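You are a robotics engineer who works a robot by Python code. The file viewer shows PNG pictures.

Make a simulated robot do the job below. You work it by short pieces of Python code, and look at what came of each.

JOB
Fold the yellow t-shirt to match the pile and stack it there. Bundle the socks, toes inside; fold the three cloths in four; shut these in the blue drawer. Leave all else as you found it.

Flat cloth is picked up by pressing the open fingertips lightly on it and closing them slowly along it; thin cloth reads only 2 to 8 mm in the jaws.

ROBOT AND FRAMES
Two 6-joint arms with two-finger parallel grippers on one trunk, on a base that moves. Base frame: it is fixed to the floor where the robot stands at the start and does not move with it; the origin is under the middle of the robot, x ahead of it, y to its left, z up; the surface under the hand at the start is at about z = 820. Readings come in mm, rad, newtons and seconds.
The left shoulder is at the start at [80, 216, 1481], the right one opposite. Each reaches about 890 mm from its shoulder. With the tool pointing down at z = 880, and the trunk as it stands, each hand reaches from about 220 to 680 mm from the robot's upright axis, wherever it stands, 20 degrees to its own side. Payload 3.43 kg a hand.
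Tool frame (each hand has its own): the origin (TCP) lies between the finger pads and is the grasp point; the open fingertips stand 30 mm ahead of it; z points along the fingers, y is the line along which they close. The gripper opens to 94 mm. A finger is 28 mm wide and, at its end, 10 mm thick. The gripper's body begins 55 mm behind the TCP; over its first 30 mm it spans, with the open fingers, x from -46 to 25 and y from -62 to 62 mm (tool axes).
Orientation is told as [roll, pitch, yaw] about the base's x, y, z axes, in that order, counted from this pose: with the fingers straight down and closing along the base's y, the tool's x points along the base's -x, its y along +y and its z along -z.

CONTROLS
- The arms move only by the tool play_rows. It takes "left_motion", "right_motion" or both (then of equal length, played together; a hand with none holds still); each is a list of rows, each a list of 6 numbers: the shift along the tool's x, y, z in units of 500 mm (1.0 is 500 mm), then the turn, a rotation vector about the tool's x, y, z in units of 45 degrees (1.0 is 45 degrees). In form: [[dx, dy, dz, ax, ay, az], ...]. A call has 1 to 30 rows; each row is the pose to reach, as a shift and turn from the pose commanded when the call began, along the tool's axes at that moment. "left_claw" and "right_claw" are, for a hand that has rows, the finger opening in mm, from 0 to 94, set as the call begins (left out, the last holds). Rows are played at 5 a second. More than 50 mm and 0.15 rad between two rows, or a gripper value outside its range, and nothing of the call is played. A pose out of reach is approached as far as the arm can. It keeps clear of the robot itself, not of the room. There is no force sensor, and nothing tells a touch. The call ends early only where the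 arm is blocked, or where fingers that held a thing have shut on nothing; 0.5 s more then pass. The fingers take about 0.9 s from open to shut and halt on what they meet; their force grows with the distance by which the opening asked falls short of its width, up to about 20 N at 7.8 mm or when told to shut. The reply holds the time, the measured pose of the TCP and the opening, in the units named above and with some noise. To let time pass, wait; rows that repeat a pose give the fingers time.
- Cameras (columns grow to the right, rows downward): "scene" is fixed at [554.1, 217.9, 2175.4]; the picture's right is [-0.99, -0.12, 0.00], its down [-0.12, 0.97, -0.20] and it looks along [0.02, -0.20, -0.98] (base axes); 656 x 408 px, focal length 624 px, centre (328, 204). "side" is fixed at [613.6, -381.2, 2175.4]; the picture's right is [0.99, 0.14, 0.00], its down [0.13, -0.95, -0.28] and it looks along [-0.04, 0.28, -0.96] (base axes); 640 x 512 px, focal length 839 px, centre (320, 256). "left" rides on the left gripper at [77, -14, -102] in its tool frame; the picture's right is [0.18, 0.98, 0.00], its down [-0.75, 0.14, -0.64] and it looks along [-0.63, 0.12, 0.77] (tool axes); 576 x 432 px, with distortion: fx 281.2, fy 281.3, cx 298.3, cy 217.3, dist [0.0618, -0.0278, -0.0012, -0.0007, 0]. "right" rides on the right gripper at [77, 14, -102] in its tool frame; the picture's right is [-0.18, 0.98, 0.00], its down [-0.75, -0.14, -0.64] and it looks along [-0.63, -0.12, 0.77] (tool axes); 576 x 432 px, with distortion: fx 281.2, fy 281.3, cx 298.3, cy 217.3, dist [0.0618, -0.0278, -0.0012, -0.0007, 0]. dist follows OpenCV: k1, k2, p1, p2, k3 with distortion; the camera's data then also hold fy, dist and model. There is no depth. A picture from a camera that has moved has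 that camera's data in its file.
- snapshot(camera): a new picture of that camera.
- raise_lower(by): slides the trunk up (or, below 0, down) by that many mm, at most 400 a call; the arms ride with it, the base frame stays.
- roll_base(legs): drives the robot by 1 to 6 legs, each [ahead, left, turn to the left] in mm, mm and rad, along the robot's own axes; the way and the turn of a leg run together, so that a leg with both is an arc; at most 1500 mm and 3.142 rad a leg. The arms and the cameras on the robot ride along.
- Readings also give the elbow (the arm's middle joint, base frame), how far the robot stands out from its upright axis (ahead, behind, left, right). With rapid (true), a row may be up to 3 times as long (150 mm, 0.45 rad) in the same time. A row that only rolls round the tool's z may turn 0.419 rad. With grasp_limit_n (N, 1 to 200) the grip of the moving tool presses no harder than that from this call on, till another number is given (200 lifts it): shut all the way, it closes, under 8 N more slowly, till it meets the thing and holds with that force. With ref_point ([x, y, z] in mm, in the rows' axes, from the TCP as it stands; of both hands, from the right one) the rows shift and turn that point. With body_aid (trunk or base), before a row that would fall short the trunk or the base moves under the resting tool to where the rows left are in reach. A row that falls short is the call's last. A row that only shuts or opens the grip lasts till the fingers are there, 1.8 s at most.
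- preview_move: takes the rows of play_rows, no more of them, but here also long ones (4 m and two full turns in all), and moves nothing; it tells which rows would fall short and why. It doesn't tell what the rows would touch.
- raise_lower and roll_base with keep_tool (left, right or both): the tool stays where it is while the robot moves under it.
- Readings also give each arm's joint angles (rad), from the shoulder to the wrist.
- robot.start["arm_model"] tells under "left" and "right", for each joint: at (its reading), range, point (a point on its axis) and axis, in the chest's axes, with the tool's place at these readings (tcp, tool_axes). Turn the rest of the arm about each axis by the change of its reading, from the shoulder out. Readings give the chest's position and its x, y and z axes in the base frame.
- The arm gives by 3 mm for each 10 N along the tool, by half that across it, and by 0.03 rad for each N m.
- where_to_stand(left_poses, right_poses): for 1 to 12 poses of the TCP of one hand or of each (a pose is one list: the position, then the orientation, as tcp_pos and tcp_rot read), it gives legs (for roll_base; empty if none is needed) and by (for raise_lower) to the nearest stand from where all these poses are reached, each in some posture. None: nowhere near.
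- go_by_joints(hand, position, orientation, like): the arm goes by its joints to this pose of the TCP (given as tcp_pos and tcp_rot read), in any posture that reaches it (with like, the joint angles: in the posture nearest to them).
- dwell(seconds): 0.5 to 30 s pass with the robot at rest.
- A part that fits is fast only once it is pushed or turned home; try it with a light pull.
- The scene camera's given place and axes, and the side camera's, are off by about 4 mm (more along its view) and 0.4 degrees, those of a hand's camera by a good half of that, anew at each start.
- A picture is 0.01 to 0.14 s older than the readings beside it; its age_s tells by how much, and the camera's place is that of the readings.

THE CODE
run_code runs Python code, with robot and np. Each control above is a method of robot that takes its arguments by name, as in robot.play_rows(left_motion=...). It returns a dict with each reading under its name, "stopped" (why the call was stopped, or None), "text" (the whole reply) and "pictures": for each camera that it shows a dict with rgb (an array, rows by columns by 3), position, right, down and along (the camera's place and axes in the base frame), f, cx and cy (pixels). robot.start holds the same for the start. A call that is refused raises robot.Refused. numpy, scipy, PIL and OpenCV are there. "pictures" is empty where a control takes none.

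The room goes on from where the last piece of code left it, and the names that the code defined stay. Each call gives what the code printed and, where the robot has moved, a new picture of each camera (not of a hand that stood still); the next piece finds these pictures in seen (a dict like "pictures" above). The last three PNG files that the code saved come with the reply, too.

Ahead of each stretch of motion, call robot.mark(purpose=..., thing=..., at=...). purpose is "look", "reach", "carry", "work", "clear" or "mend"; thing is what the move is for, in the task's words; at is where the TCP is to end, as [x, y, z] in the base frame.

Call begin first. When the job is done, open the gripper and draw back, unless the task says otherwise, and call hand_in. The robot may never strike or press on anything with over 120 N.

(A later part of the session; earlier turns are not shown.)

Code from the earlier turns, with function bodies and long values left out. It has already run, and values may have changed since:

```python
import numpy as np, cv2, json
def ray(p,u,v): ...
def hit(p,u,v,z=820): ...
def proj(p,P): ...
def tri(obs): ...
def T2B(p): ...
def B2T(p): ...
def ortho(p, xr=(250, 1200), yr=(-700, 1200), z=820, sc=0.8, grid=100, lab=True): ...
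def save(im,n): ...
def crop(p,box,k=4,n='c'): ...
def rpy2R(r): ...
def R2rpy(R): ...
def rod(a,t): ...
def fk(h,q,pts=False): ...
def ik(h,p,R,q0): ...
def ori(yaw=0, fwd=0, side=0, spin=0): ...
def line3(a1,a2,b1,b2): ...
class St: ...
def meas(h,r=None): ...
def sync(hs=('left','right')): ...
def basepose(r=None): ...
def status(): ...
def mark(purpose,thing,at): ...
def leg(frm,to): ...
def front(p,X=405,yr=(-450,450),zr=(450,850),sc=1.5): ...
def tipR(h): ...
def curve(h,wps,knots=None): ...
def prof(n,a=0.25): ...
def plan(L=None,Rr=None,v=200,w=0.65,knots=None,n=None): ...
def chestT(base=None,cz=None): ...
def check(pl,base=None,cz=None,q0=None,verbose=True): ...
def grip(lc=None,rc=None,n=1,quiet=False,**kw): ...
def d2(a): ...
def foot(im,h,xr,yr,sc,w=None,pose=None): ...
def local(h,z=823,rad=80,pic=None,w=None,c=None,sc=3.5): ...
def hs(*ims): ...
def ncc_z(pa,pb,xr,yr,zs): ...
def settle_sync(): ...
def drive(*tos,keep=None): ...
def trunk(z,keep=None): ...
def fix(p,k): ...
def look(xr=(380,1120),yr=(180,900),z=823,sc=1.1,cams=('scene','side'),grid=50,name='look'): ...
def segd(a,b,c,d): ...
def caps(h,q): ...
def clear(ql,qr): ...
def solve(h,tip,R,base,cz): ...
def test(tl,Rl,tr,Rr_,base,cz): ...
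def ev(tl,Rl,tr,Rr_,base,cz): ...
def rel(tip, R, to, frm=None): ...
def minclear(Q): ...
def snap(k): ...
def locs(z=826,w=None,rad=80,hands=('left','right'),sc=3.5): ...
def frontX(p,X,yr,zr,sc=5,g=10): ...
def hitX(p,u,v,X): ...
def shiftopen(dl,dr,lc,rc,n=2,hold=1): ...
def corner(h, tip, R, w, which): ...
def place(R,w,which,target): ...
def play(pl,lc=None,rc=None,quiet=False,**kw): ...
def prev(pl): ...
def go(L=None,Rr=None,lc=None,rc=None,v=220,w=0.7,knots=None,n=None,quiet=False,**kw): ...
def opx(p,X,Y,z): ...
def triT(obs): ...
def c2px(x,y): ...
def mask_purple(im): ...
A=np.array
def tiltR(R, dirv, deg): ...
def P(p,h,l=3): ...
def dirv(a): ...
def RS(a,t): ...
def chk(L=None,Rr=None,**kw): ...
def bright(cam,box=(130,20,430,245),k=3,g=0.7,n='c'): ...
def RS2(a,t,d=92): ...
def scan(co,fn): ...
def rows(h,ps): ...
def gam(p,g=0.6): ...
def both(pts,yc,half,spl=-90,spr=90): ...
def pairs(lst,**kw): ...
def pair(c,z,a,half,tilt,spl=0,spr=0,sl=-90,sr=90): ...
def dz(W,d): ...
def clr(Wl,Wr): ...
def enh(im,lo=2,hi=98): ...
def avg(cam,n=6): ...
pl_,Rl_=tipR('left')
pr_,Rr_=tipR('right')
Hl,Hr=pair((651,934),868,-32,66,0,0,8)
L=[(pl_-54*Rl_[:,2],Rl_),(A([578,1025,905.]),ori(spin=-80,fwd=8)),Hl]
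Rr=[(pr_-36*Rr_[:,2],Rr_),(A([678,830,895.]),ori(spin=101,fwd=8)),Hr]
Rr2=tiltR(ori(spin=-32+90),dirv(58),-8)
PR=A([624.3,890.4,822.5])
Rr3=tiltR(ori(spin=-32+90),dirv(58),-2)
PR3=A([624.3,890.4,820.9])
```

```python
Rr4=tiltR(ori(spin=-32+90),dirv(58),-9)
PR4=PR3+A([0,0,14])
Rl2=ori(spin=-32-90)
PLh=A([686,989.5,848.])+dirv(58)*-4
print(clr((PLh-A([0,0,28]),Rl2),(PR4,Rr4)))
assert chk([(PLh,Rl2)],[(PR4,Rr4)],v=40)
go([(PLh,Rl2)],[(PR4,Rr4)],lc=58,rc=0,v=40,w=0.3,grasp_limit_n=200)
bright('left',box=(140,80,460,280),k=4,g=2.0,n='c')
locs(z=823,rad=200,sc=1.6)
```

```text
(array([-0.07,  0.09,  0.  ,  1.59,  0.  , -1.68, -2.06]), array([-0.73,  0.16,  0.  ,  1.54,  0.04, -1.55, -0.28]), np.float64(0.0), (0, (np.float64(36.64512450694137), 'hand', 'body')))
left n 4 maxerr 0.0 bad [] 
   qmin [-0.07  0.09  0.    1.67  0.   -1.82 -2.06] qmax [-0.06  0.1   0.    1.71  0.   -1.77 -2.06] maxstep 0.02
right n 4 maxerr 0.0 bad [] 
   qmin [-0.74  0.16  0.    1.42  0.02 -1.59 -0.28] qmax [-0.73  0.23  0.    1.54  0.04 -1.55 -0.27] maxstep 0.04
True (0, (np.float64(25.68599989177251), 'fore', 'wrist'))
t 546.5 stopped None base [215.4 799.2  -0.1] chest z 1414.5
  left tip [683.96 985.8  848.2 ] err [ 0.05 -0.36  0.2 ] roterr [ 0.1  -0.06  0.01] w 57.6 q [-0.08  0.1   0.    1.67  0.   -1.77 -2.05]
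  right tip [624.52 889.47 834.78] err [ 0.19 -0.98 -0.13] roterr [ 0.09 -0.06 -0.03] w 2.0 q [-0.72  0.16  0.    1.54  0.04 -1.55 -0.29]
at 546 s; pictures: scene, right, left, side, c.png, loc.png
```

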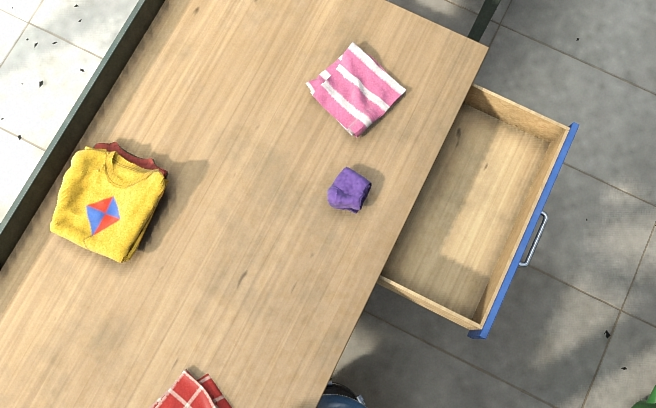

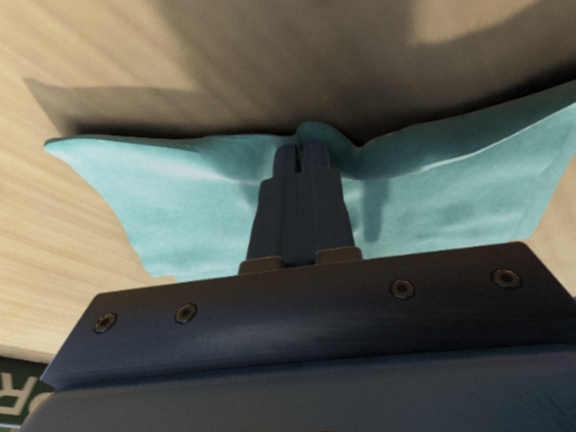

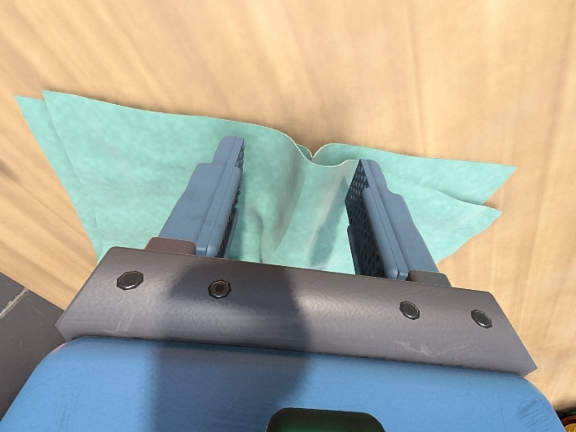

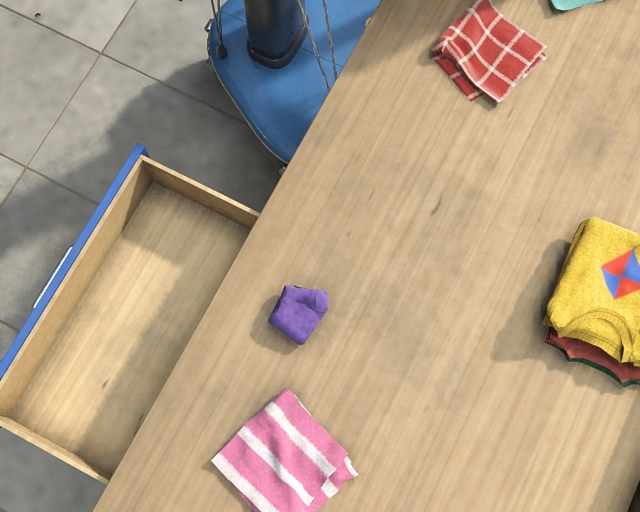

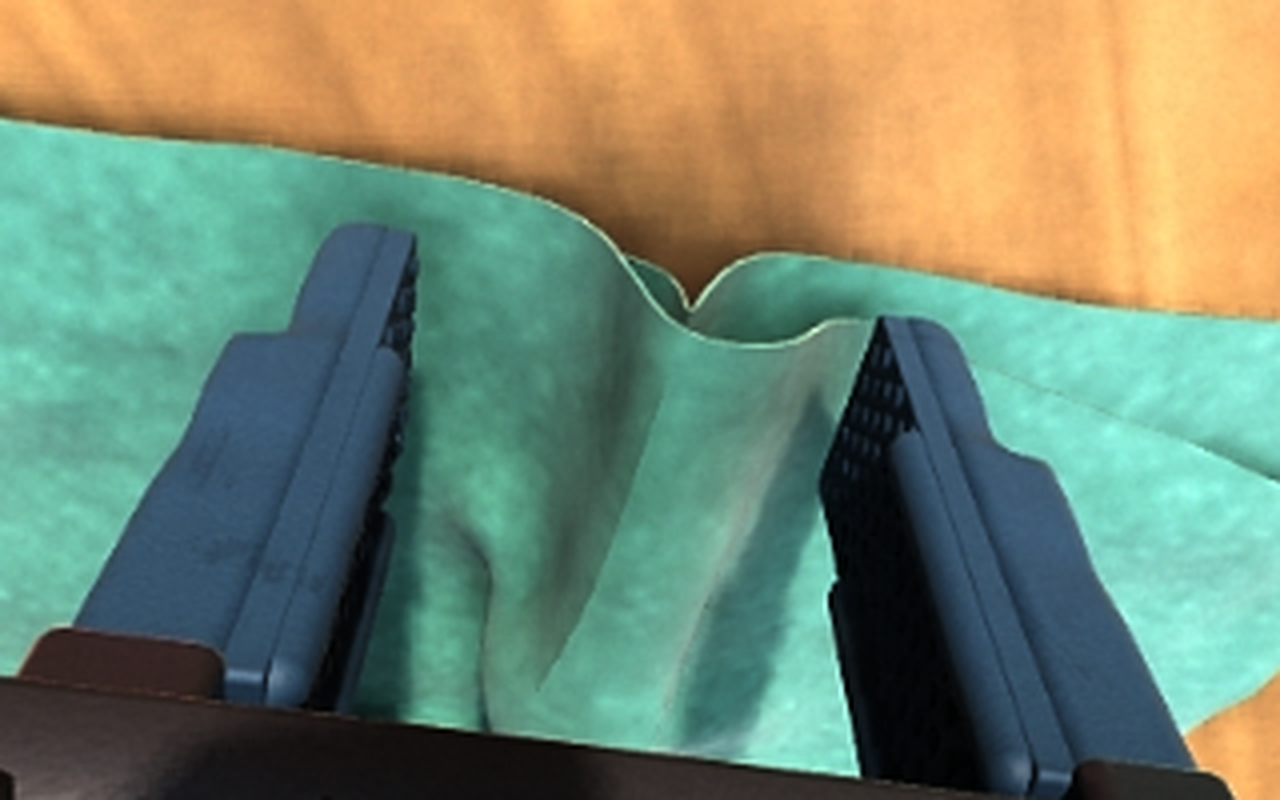

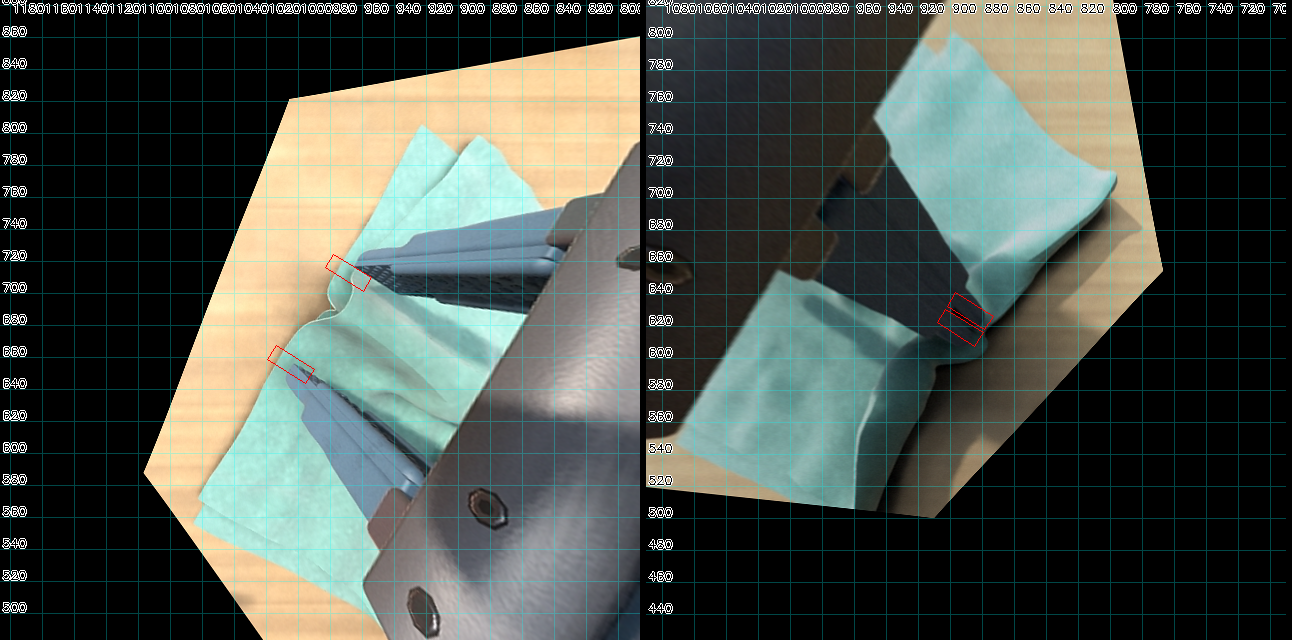

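```python
PL=A([683.9,986.1,820.4])+dirv(58)*-7+dirv(-32)*2
L=[(PL+A([1,1,18]),Rl2),(PL,Rl2)]
assert chk(L,None,v=50)
mark('reach','turquoise cloth',PL)
go(L,None,lc=48,v=50)
bright('left',box=(140,70,460,280),k=4,g=2.0,n='c0')
mark('work','turquoise cloth',PL)
grip(0,None,grasp_limit_n=7.6)
bright('left',box=(230,100,400,200),k=6,g=1.5)
save(hs(snap('left')['rgb'],snap('right')['rgb']),'h')
```

```text
left n 4 maxerr 0.0 bad [] 
   qmin [-0.09  0.09  0.    1.59  0.   -1.75 -2.05] qmax [-0.08  0.09  0.    1.66  0.   -1.68 -2.04] maxstep 0.03
right n 4 maxerr 0.0 bad [] 
   qmin [-0.73  0.16  0.    1.54  0.04 -1.55 -0.28] qmax [-0.73  0.16  0.    1.54  0.04 -1.55 -0.28] maxstep 0.00
True (3, (np.float64(29.639559025138624), 'hand', 'body'))
t 547.6 stopped None base [215.4 799.2  -0.1] chest z 1414.6
  left tip [682.38 978.63 822.5 ] err [ 0.41 -0.5   2.1 ] roterr [ 0.04 -0.16  0.12] w 47.6 q [-0.09  0.09  0.    1.59  0.   -1.68 -2.03]
  right tip [624.13 889.49 834.98] err [-0.25 -0.92  0.07] roterr [ 0.03 -0.15 -0.04] w 2.0 q [-0.72  0.16  0.    1.54  0.04 -1.55 -0.29]
t 550.7 stopped None base [215.4 799.2  -0.1] chest z 1414.5
  left tip [682.51 978.33 822.5 ] err [ 0.51 -0.78  2.1 ] roterr [ 0.01 -0.21  0.12] w 6.4 q [-0.09  0.09  0.    1.59  0.   -1.68 -2.03]
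  right tip [624.43 889.44 834.78] err [ 0.1  -1.01 -0.13] roterr [ 0.09 -0.06 -0.03] w 2.0 q [-0.72  0.16  0.    1.54  0.04 -1.55 -0.29]
at 552 s; pictures: scene, left, side, c0.png, c.png, h.png
```

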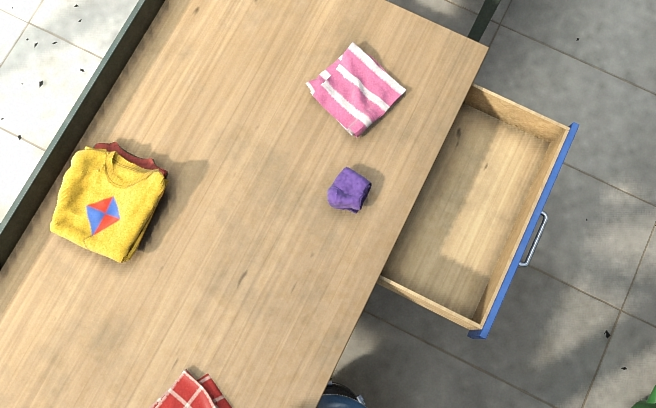

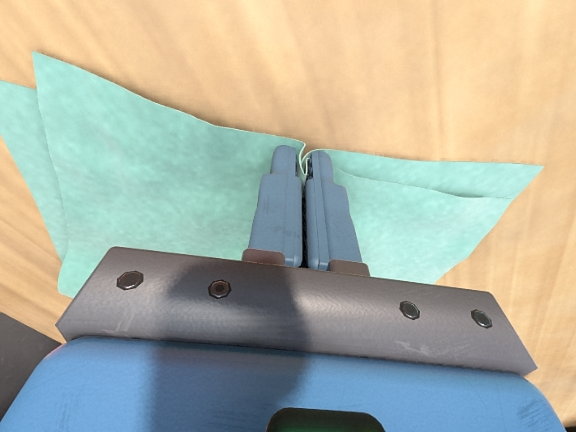

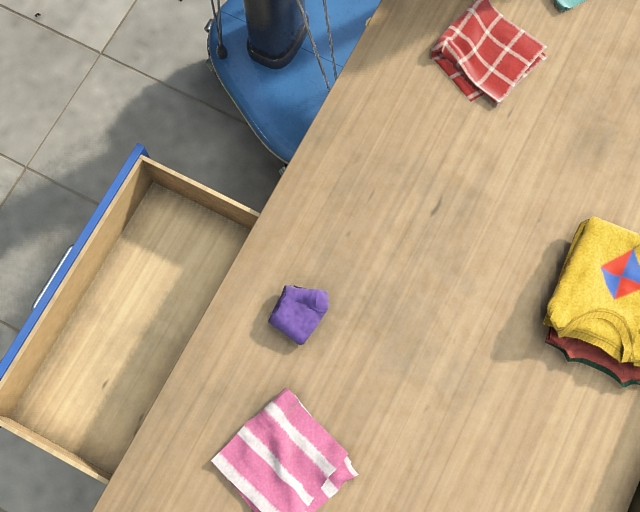

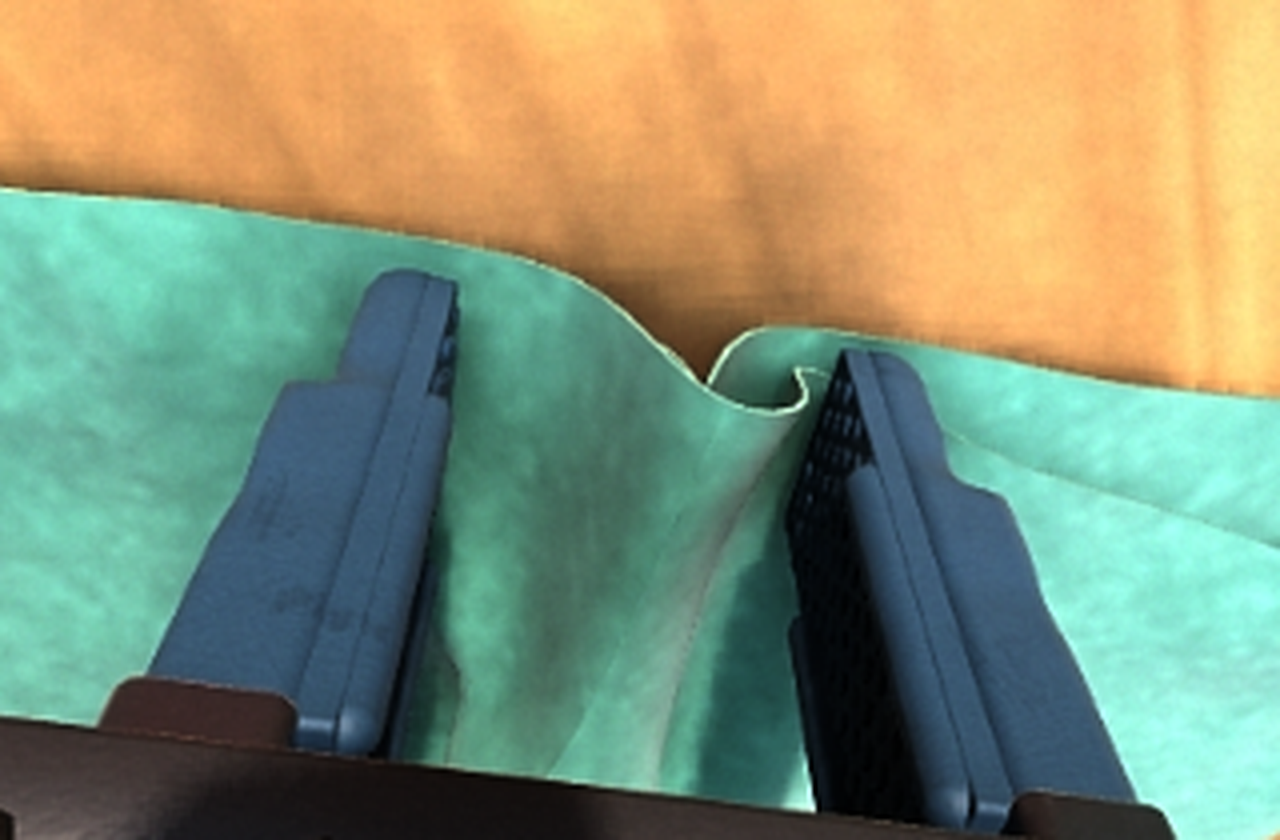

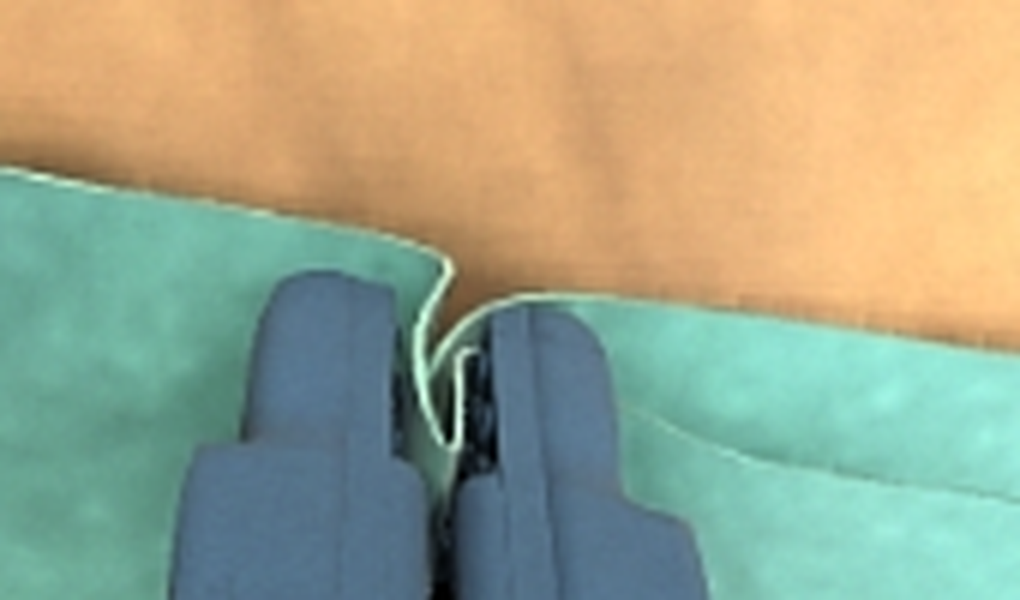

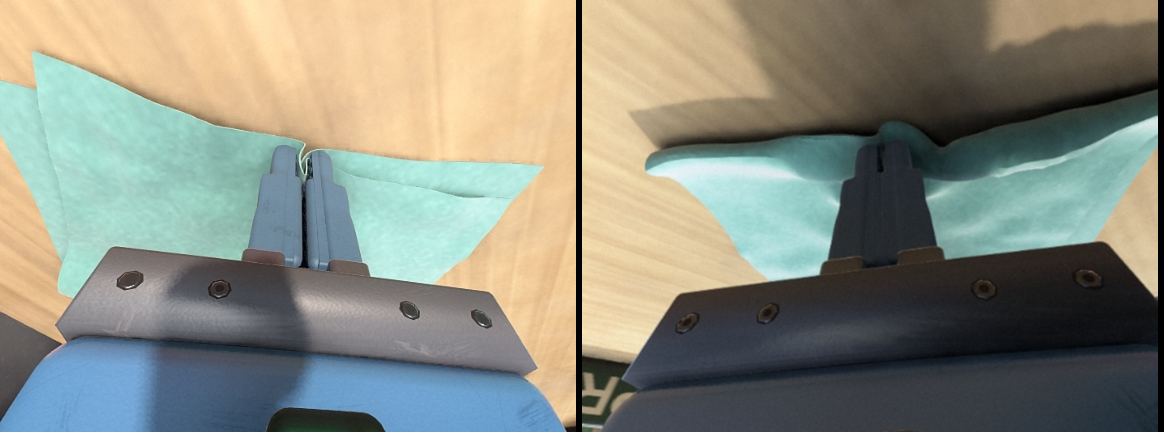

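```python
tl,Rl0=tipR('left'); tr,Rr0=tipR('right')
mark('work','turquoise cloth',tr+A([0,0,40]))
go([(tl+A([0,0,2]),Rl0)],[(tr,Rr0)],lc=0,rc=0,n=3,grasp_limit_n=200)
bright('left',box=(230,100,400,200),k=6,g=1.5,n='c0')
go([(tl+A([-1,-1,52]),Rl0)],[(tr+A([0,0,46]),Rr0)],v=60)
bright('left',box=(200,60,420,220),k=5,g=1.2)
save(hs(snap('left')['rgb'],snap('right')['rgb']),'h')
```

```text
t 552.9 stopped None base [215.4 799.2  -0.1] chest z 1414.5
  left tip [682.64 978.19 822.6 ] err [ 0.67 -0.94  0.2 ] roterr [ 0.04 -0.16  0.12] w 6.4 q [-0.1   0.09  0.    1.59  0.   -1.69 -2.03]
  right tip [624.49 889.56 834.78] err [ 0.16 -0.88 -0.13] roterr [ 0.09 -0.06 -0.03] w 2.0 q [-0.72  0.16  0.    1.54  0.04 -1.55 -0.29]
t 554.3 stopped None base [215.4 799.2  -0.1] chest z 1414.5
  left tip [681.17 977.56 872.4 ] err [ 0.2  -0.56 -0.  ] roterr [ 0.04 -0.16  0.12] w 6.4 q [-0.1   0.1   0.    1.74  0.   -1.84 -2.03]
  right tip [624.77 889.98 880.58] err [ 0.44 -0.47 -0.33] roterr [ 0.09 -0.06 -0.03] w 2.0 q [-0.72  0.17  0.    1.67  0.04 -1.69 -0.28]
at 554 s; pictures: scene, right, left, side, c0.png, c.png, h.png
```

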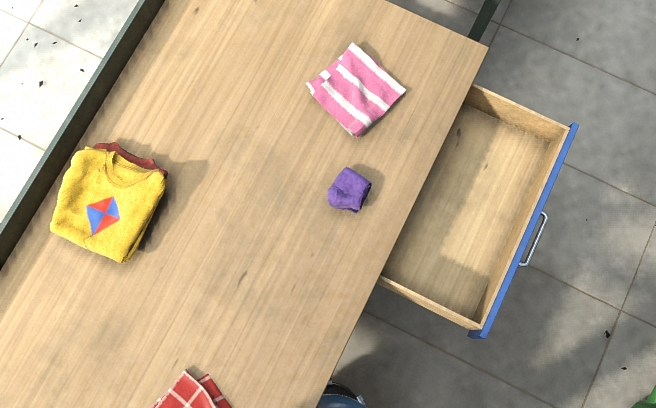

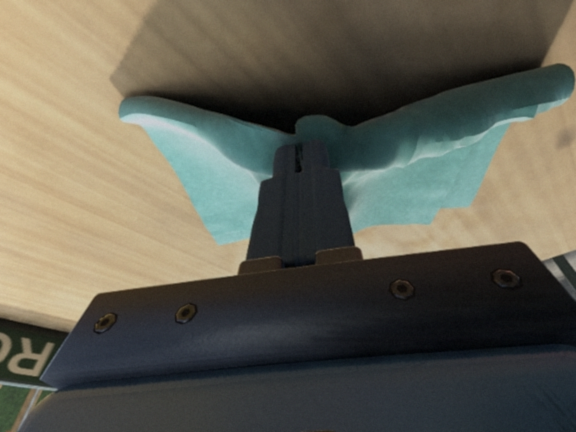

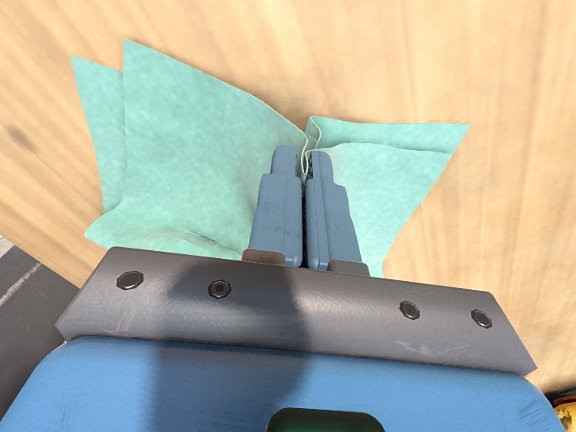

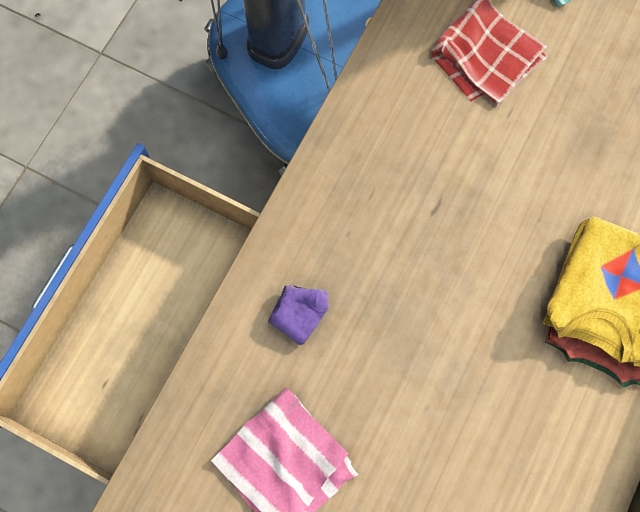

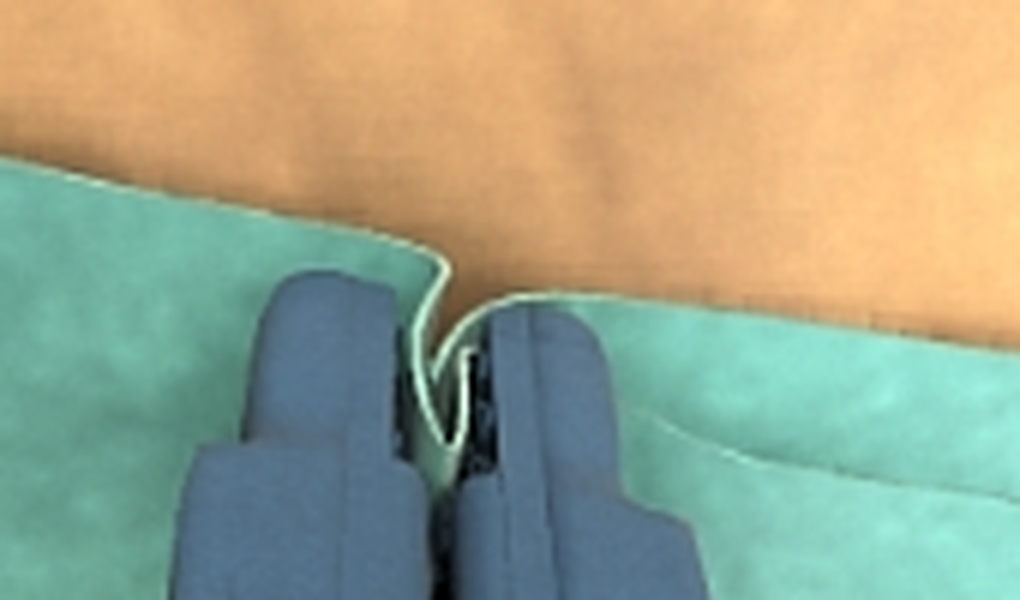

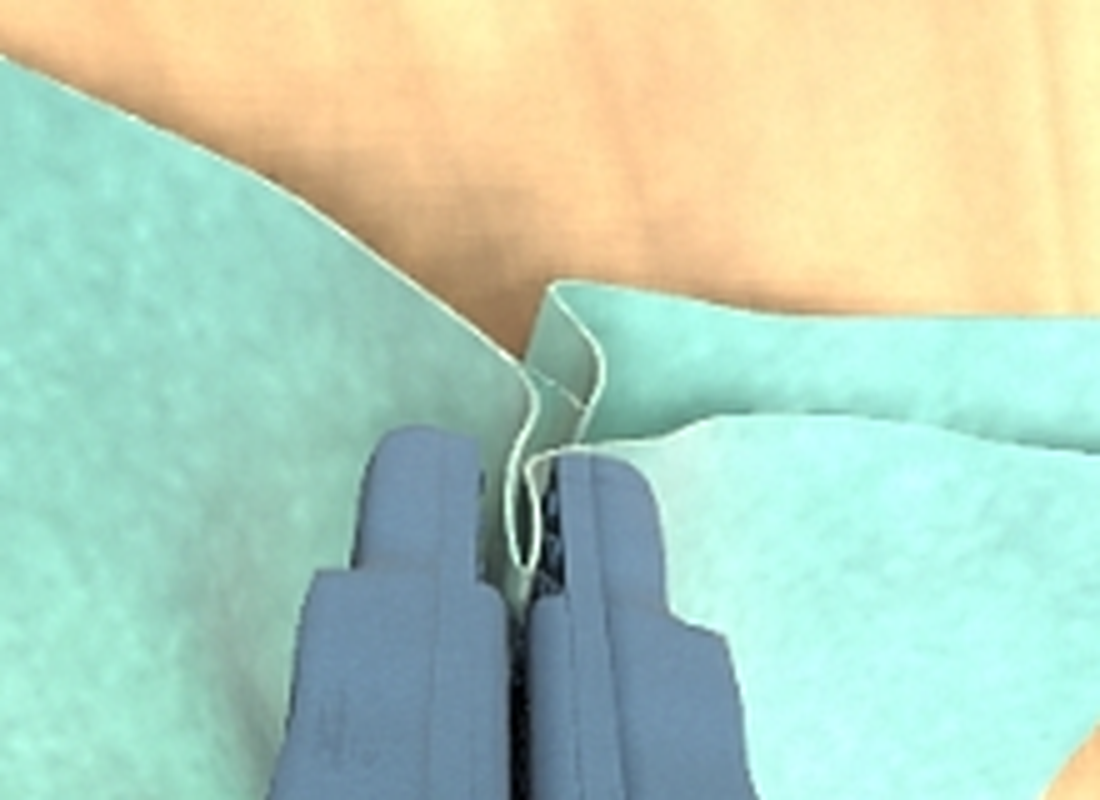

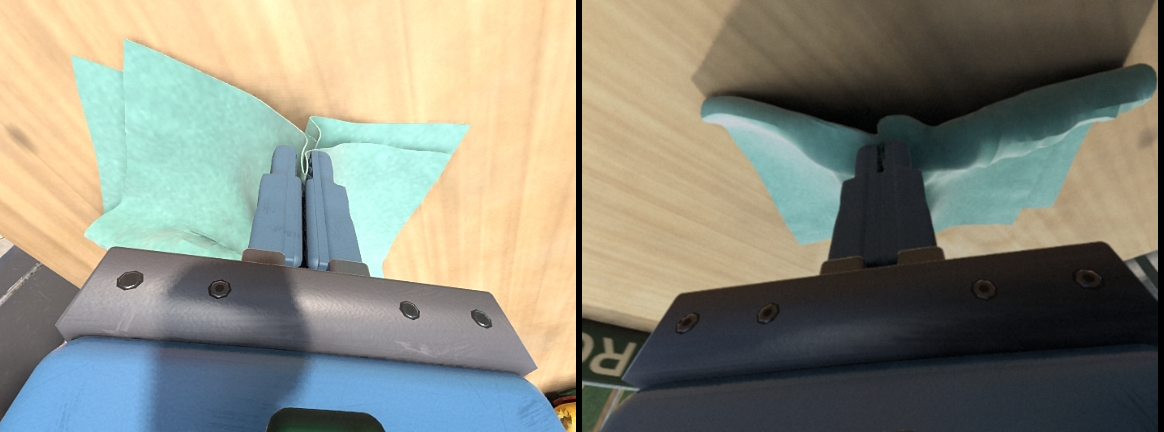

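```python
mark('mend','turquoise cloth (inner layer slid out)',tl+A([0,0,6]))
go([(tl+A([0,0,7]),Rl0)],[(A([tr[0],tr[1],824.5]),Rr0)],v=45)
bright('left',box=(200,60,420,220),k=5,g=1.2)
save(hs(snap('left')['rgb'],snap('right')['rgb']),'h')
```

```text
t 556.2 stopped None base [215.4 799.2  -0.1] chest z 1414.9
  left tip [682.04 978.4  829.8 ] err [ 0.07 -0.72  2.4 ] roterr [ 0.04 -0.16  0.12] w 6.4 q [-0.09  0.09  0.    1.61  0.   -1.71 -2.03]
  right tip [624.91 890.13 828.59] err [ 0.5  -0.34  4.07] roterr [ 0.13 -0.22 -0.04] w 2.0 q [-0.72  0.16  0.    1.51  0.04 -1.52 -0.29]
at 556 s; pictures: scene, right, left, side, c.png, h.png
```

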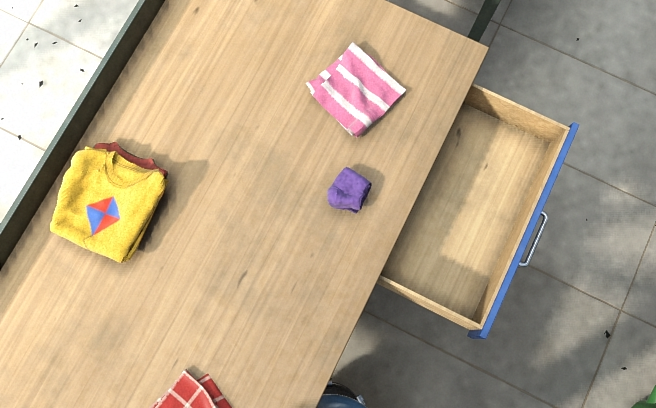

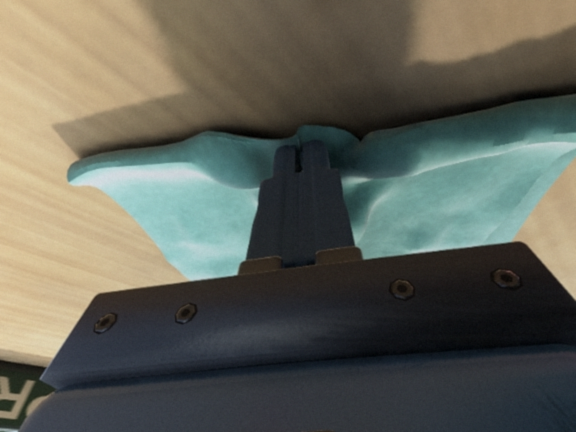

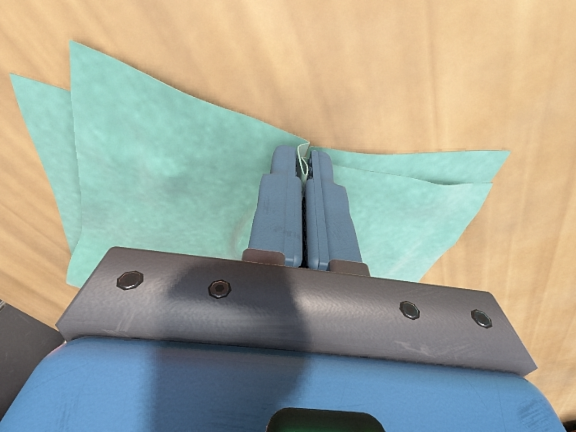

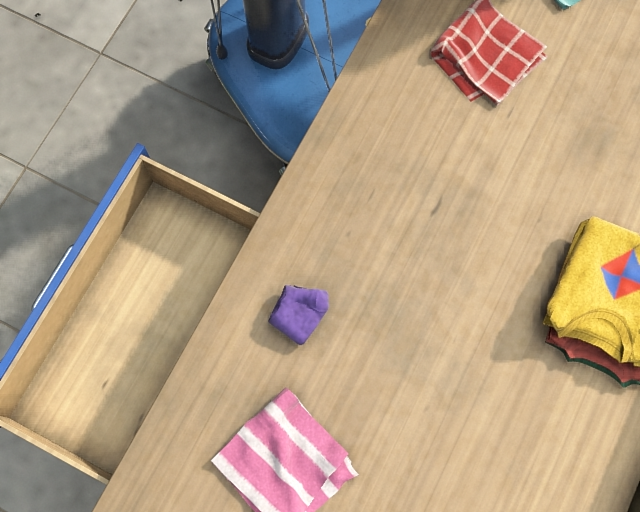

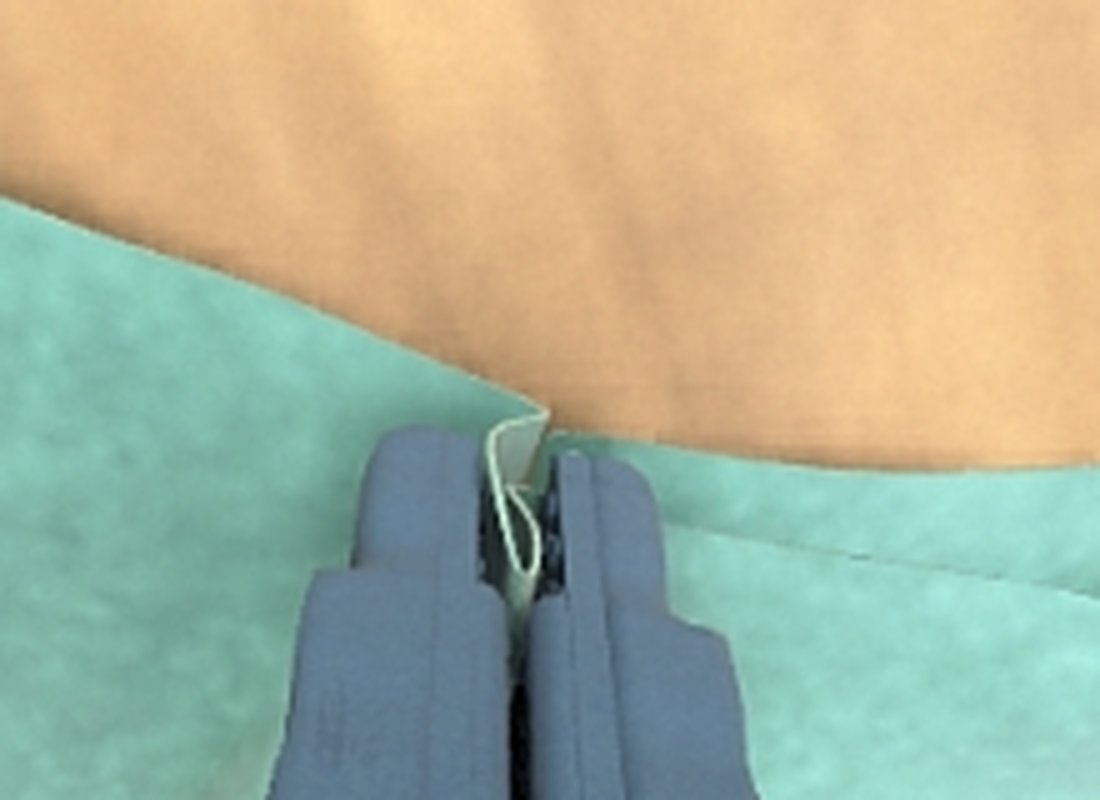

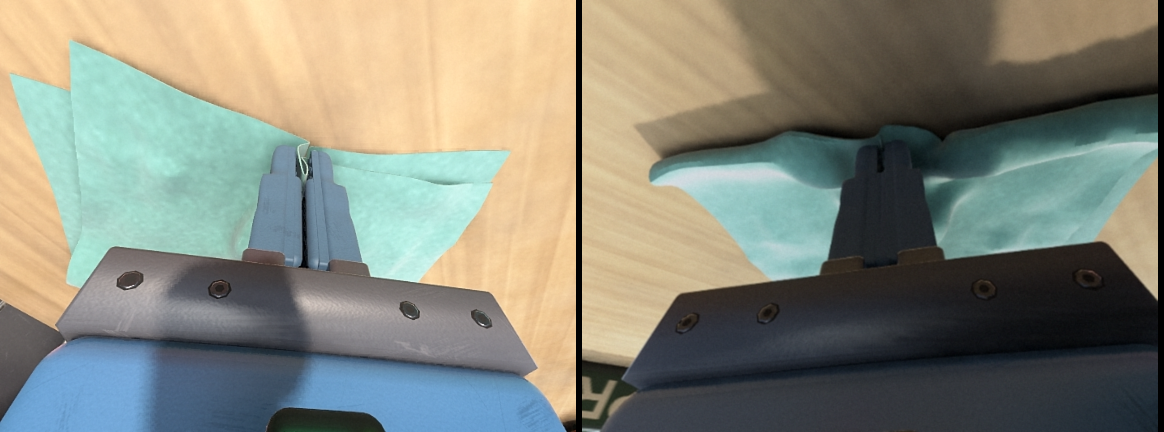

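```python
pL=snap('left'); tl,Rl0=tipR('left')
for nm,u,v in (('T1',70,40),('B1',10,73),('T2',493,183),('B2',509,151),('A',66,282)):
    p=B2T(hit(pL,u,v,823)); d=p-tl; print(nm,np.round(p),'u',round(d@dirv(-32)),'e',round(d@dirv(58)))
locs(z=824,rad=200,sc=1.6)
```

```text
T1 [ 614. 1064.  823.] u -102 e 36
B1 [ 579. 1064.  823.] u -132 e 18
T2 [781. 924. 823.] u 113 e 6
B2 [788. 943. 823.] u 109 e 26
A [478. 946. 823.] u -155 e -136
at 556 s; pictures: loc.png
```

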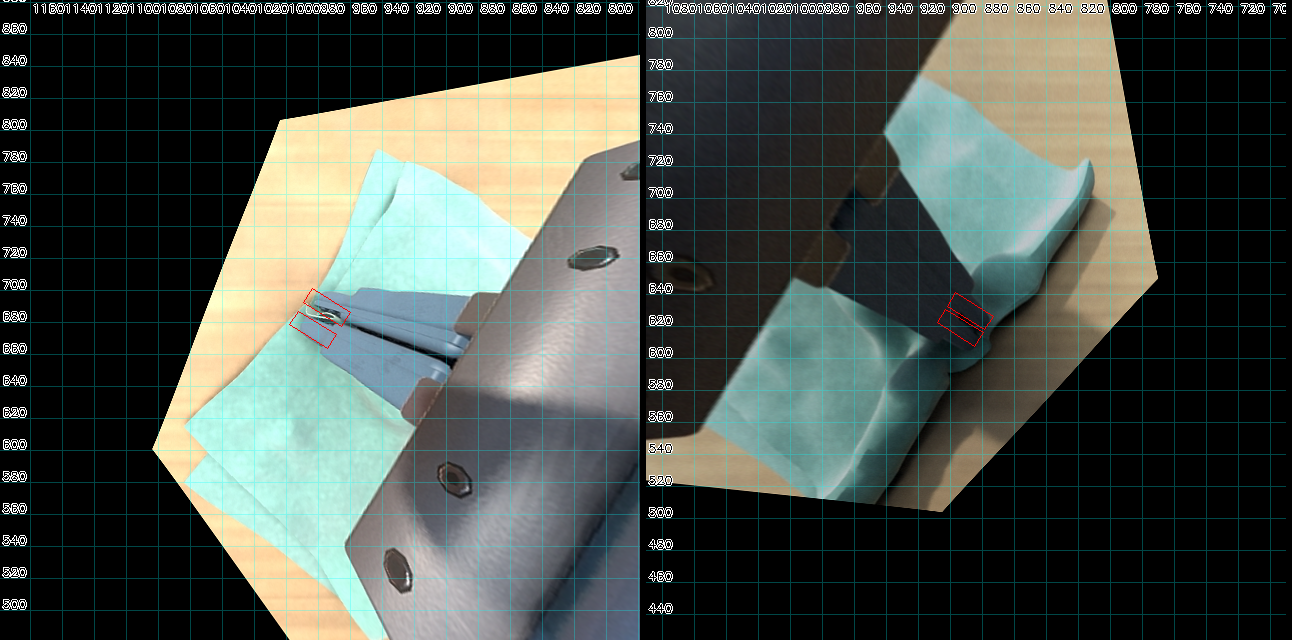

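```python
tl,Rl0=tipR('left'); tr,Rr0=tipR('right')
RLp=ori(spin=-42); RRp=ori(spin=67)
CL=A([562,1039,0.]); CR=A([759,951,0.])
L=[(tl+A([0,0,46]),Rl0),(A([628,1040,898.]),ori(spin=-85)),(CL+A([0,0,862]),RLp)]
Rr=[(tr+A([-2,-3,44]),Rr0),(A([690,885,900.]),ori(spin=62,fwd=4)),(CR+A([0,0,862]),RRp)]
print(chk(L,Rr,v=150), prev(plan(L,Rr,v=150)))
print(clr((CL+A([0,0,820]),RLp),(CR+A([0,0,820]),RRp)))
```

```text
left n 15 maxerr 0.0 bad [] 
   qmin [-0.09 -0.24  0.    1.65 -0.   -1.94 -2.04] qmax [ 0.09  0.1   0.    2.06  0.   -1.74 -0.82] maxstep 0.12
right n 15 maxerr 0.0 bad [] 
   qmin [-0.73  0.16  0.    0.59 -0.04 -1.77 -0.5 ] qmax [-0.65  0.8   0.    1.65  0.04 -1.39 -0.28] maxstep 0.17
True (0, (np.float64(30.531254794815425), 'body', 'body'))
True True
(array([ 0.09, -0.24,  0.  ,  1.93, -0.  , -1.69, -0.82]), array([-0.67,  0.92,  0.  ,  0.22,  0.  , -1.12, -0.5 ]), np.float64(6.6), (0, (np.float64(76.8986919456062), 'body', 'body')))
at 556 s; pictures: scene, side
```

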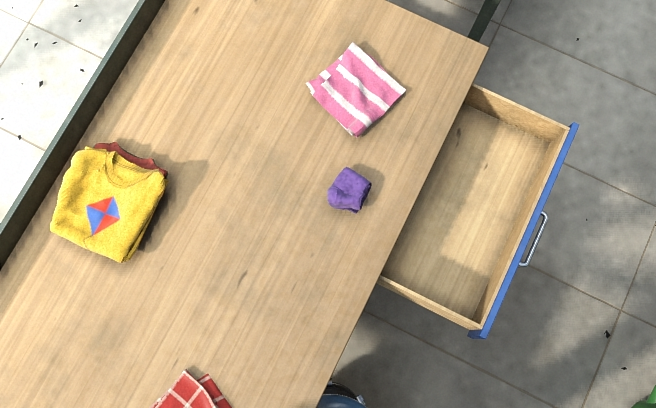

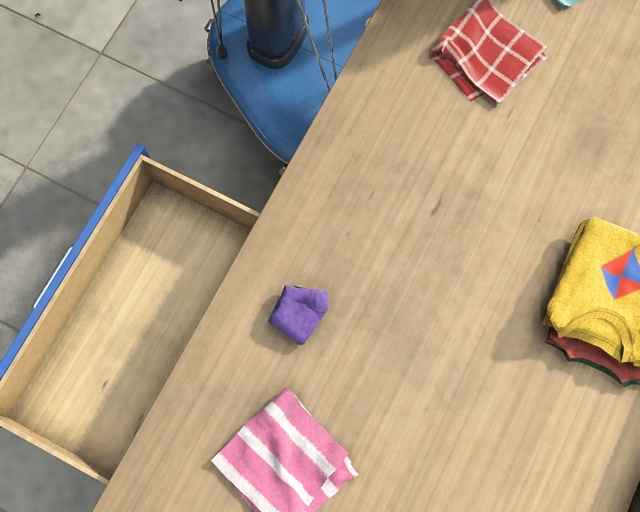

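```python
RRp=tiltR(ori(spin=67),dirv(247),6)
print(clr((CL+A([0,0,820]),RLp),(CR+A([0,0,821]),RRp)))
Rr[-1]=(CR+A([0,0,862]),RRp)
assert chk(L,Rr,v=150)
mark('mend','turquoise cloth (let go to spread it)',Rr[0][0])
grip(26,26,quiet=True)
mark('mend','turquoise cloth (take its corners)',Rr[-1][0])
go(L,Rr,v=150)
locs(z=822,rad=100,sc=3.2,w=46)
save(hs(snap('left')['rgb'],snap('right')['rgb']),'h')
```

```text
(array([ 0.09, -0.24,  0.  ,  1.93, -0.  , -1.69, -0.82]), array([-0.65,  0.75,  0.  ,  0.55,  0.06, -1.21, -0.54]), np.float64(0.0), (0, (np.float64(81.03667394073216), 'body', 'body')))
left n 15 maxerr 0.0 bad [] 
   qmin [-0.09 -0.24  0.    1.65 -0.   -1.94 -2.04] qmax [ 0.09  0.1   0.    2.06  0.   -1.74 -0.82] maxstep 0.12
right n 15 maxerr 0.0 bad [] 
   qmin [-0.73  0.16  0.    0.81 -0.04 -1.77 -0.53] qmax [-0.64  0.68  0.    1.65  0.05 -1.4  -0.28] maxstep 0.13
True (0, (np.float64(30.531254794815425), 'body', 'body'))
t 560.7 stopped None base [215.4 799.2  -0.1] chest z 1414.6
  left tip [ 561.84 1038.54  862.  ] err [-0.15 -0.54  0.  ] roterr [0.16 0.01 0.28] w 26.4 q [ 0.08 -0.23  0.    2.06 -0.   -1.82 -0.81]
  right tip [759.42 950.07 862.07] err [ 0.4  -1.    0.06] roterr [ 0.12 -0.05  0.08] w 26.0 q [-0.64  0.68  0.    0.82  0.05 -1.41 -0.53]
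at 561 s; pictures: scene, right, left, side, loc.png, h.png
```

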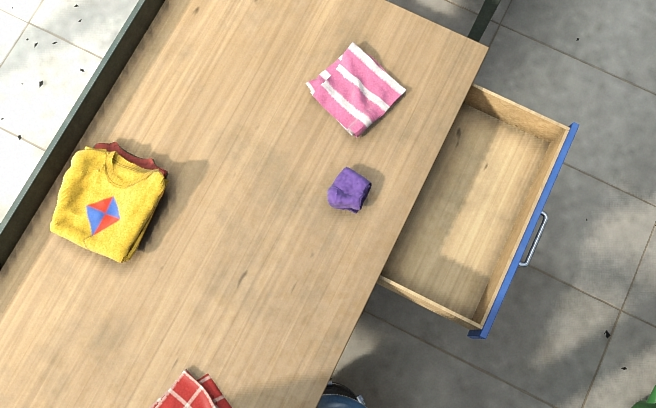

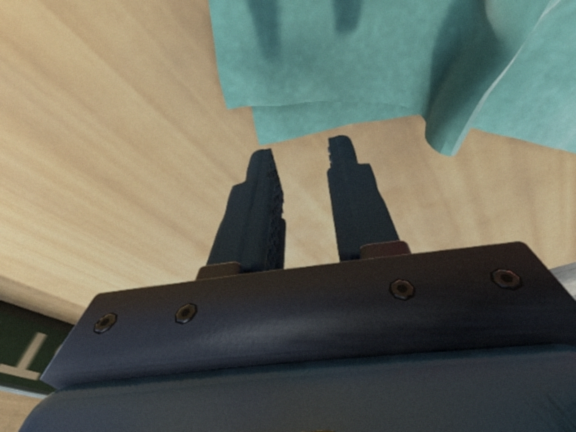

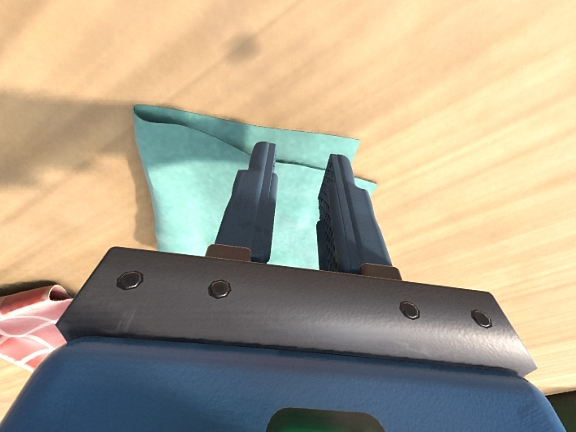

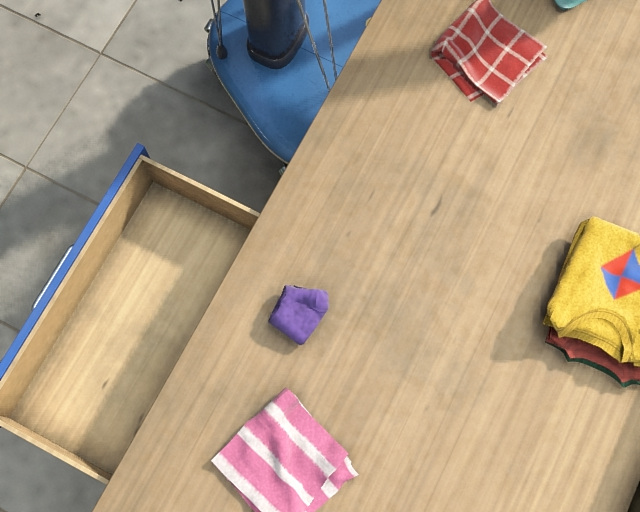

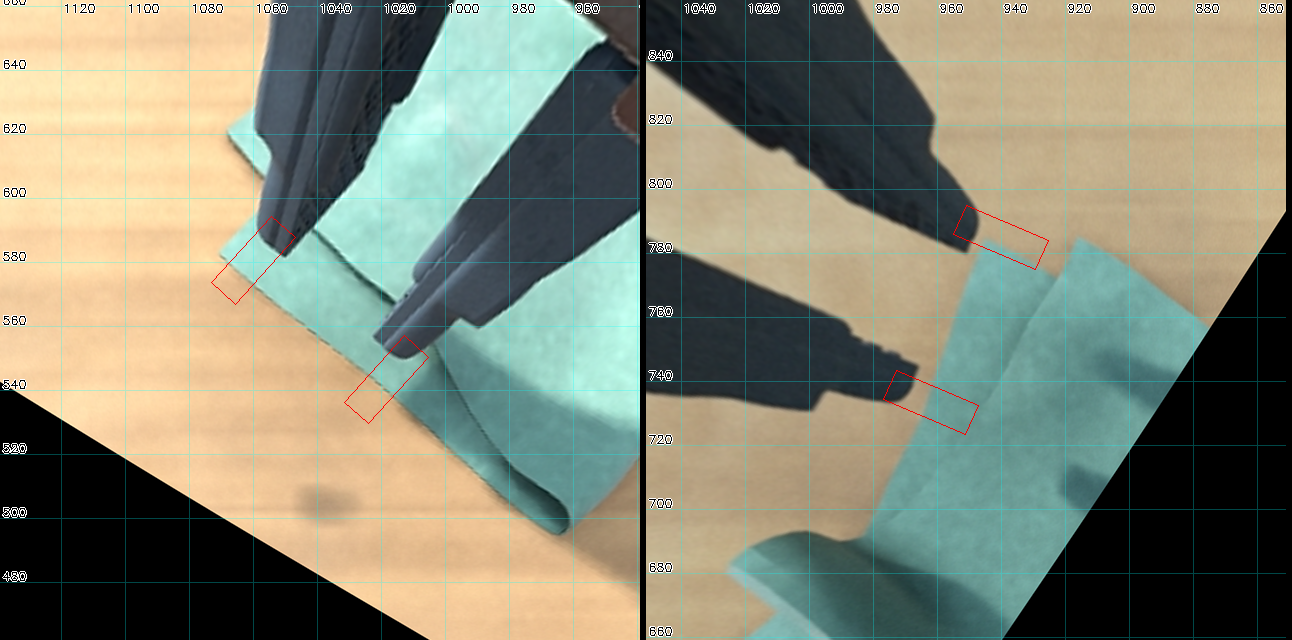

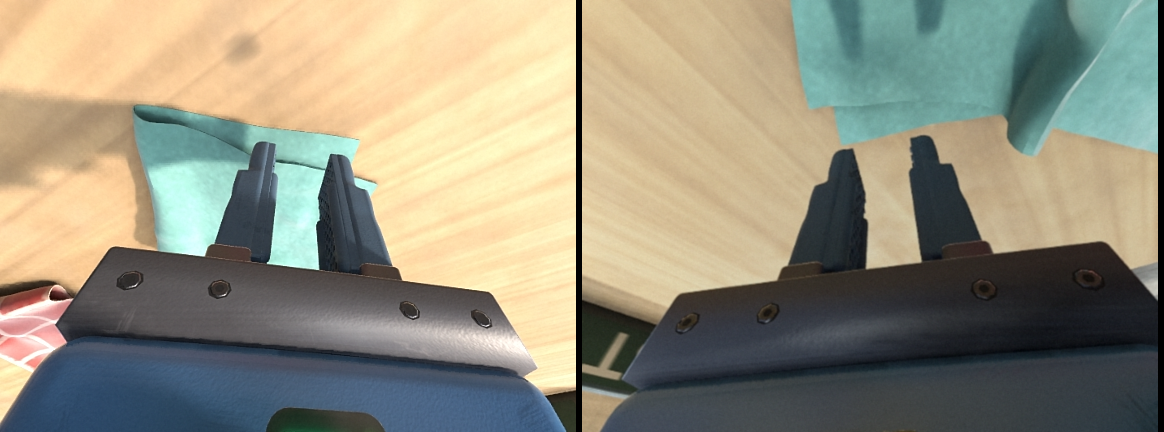

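```python
PL=CL+dirv(-42)*1.5+dirv(228)*1+A([0,0,820.1]); PR=CR+dirv(157)*5+dirv(67)*2.5+A([0,0,821.5])
mark('mend','turquoise cloth (take its corners)',PR)
go([(PL+A([0,0,16]),RLp),(PL,RLp)],[(PR+A([0,0,16]),RRp),(PR,RRp)],lc=46,rc=46,v=50)
l0=snap('left'); r0=snap('right')
grip(0,0,grasp_limit_n=7.6)
l1=snap('left'); r1=snap('right')
save(np.vstack([hs(l0['rgb'][60:280],r0['rgb'][60:280]),hs(l1['rgb'][60:280],r1['rgb'][60:280])]),'h')
bright('left',box=(220,90,400,220),k=5,g=1.0,n='c1'); bright('right',box=(220,70,400,200),k=5,g=0.9,n='c2')
```

```text
t 562.1 stopped None base [215.4 799.2  -0.1] chest z 1414.7
  left tip [ 562.76 1037.08  822.3 ] err [ 0.31 -0.17  2.2 ] roterr [ 0.    0.   -0.12] w 46.0 q [ 0.08 -0.24  0.    1.93  0.   -1.7  -0.81]
  right tip [755.5  954.97 823.37] err [ 0.09 -0.38  1.86] roterr [ 0.17 -0.07  0.08] w 45.6 q [-0.65  0.75  0.    0.56  0.06 -1.22 -0.53]
t 565.7 stopped None base [215.4 799.2  -0.1] chest z 1414.6
  left tip [ 562.57 1036.35  822.3 ] err [ 0.04 -0.9   2.2 ] roterr [ 0.01 -0.16 -0.01] w 1.6 q [ 0.08 -0.24  0.    1.94  0.   -1.7  -0.81]
  right tip [755.21 954.87 823.15] err [-0.03 -0.32  1.66] roterr [-0.13  0.24  0.05] w 0.0 q [-0.65  0.76  0.    0.54  0.06 -1.22 -0.53]
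at 566 s; pictures: scene, right, left, side, h.png, c1.png, c2.png
```

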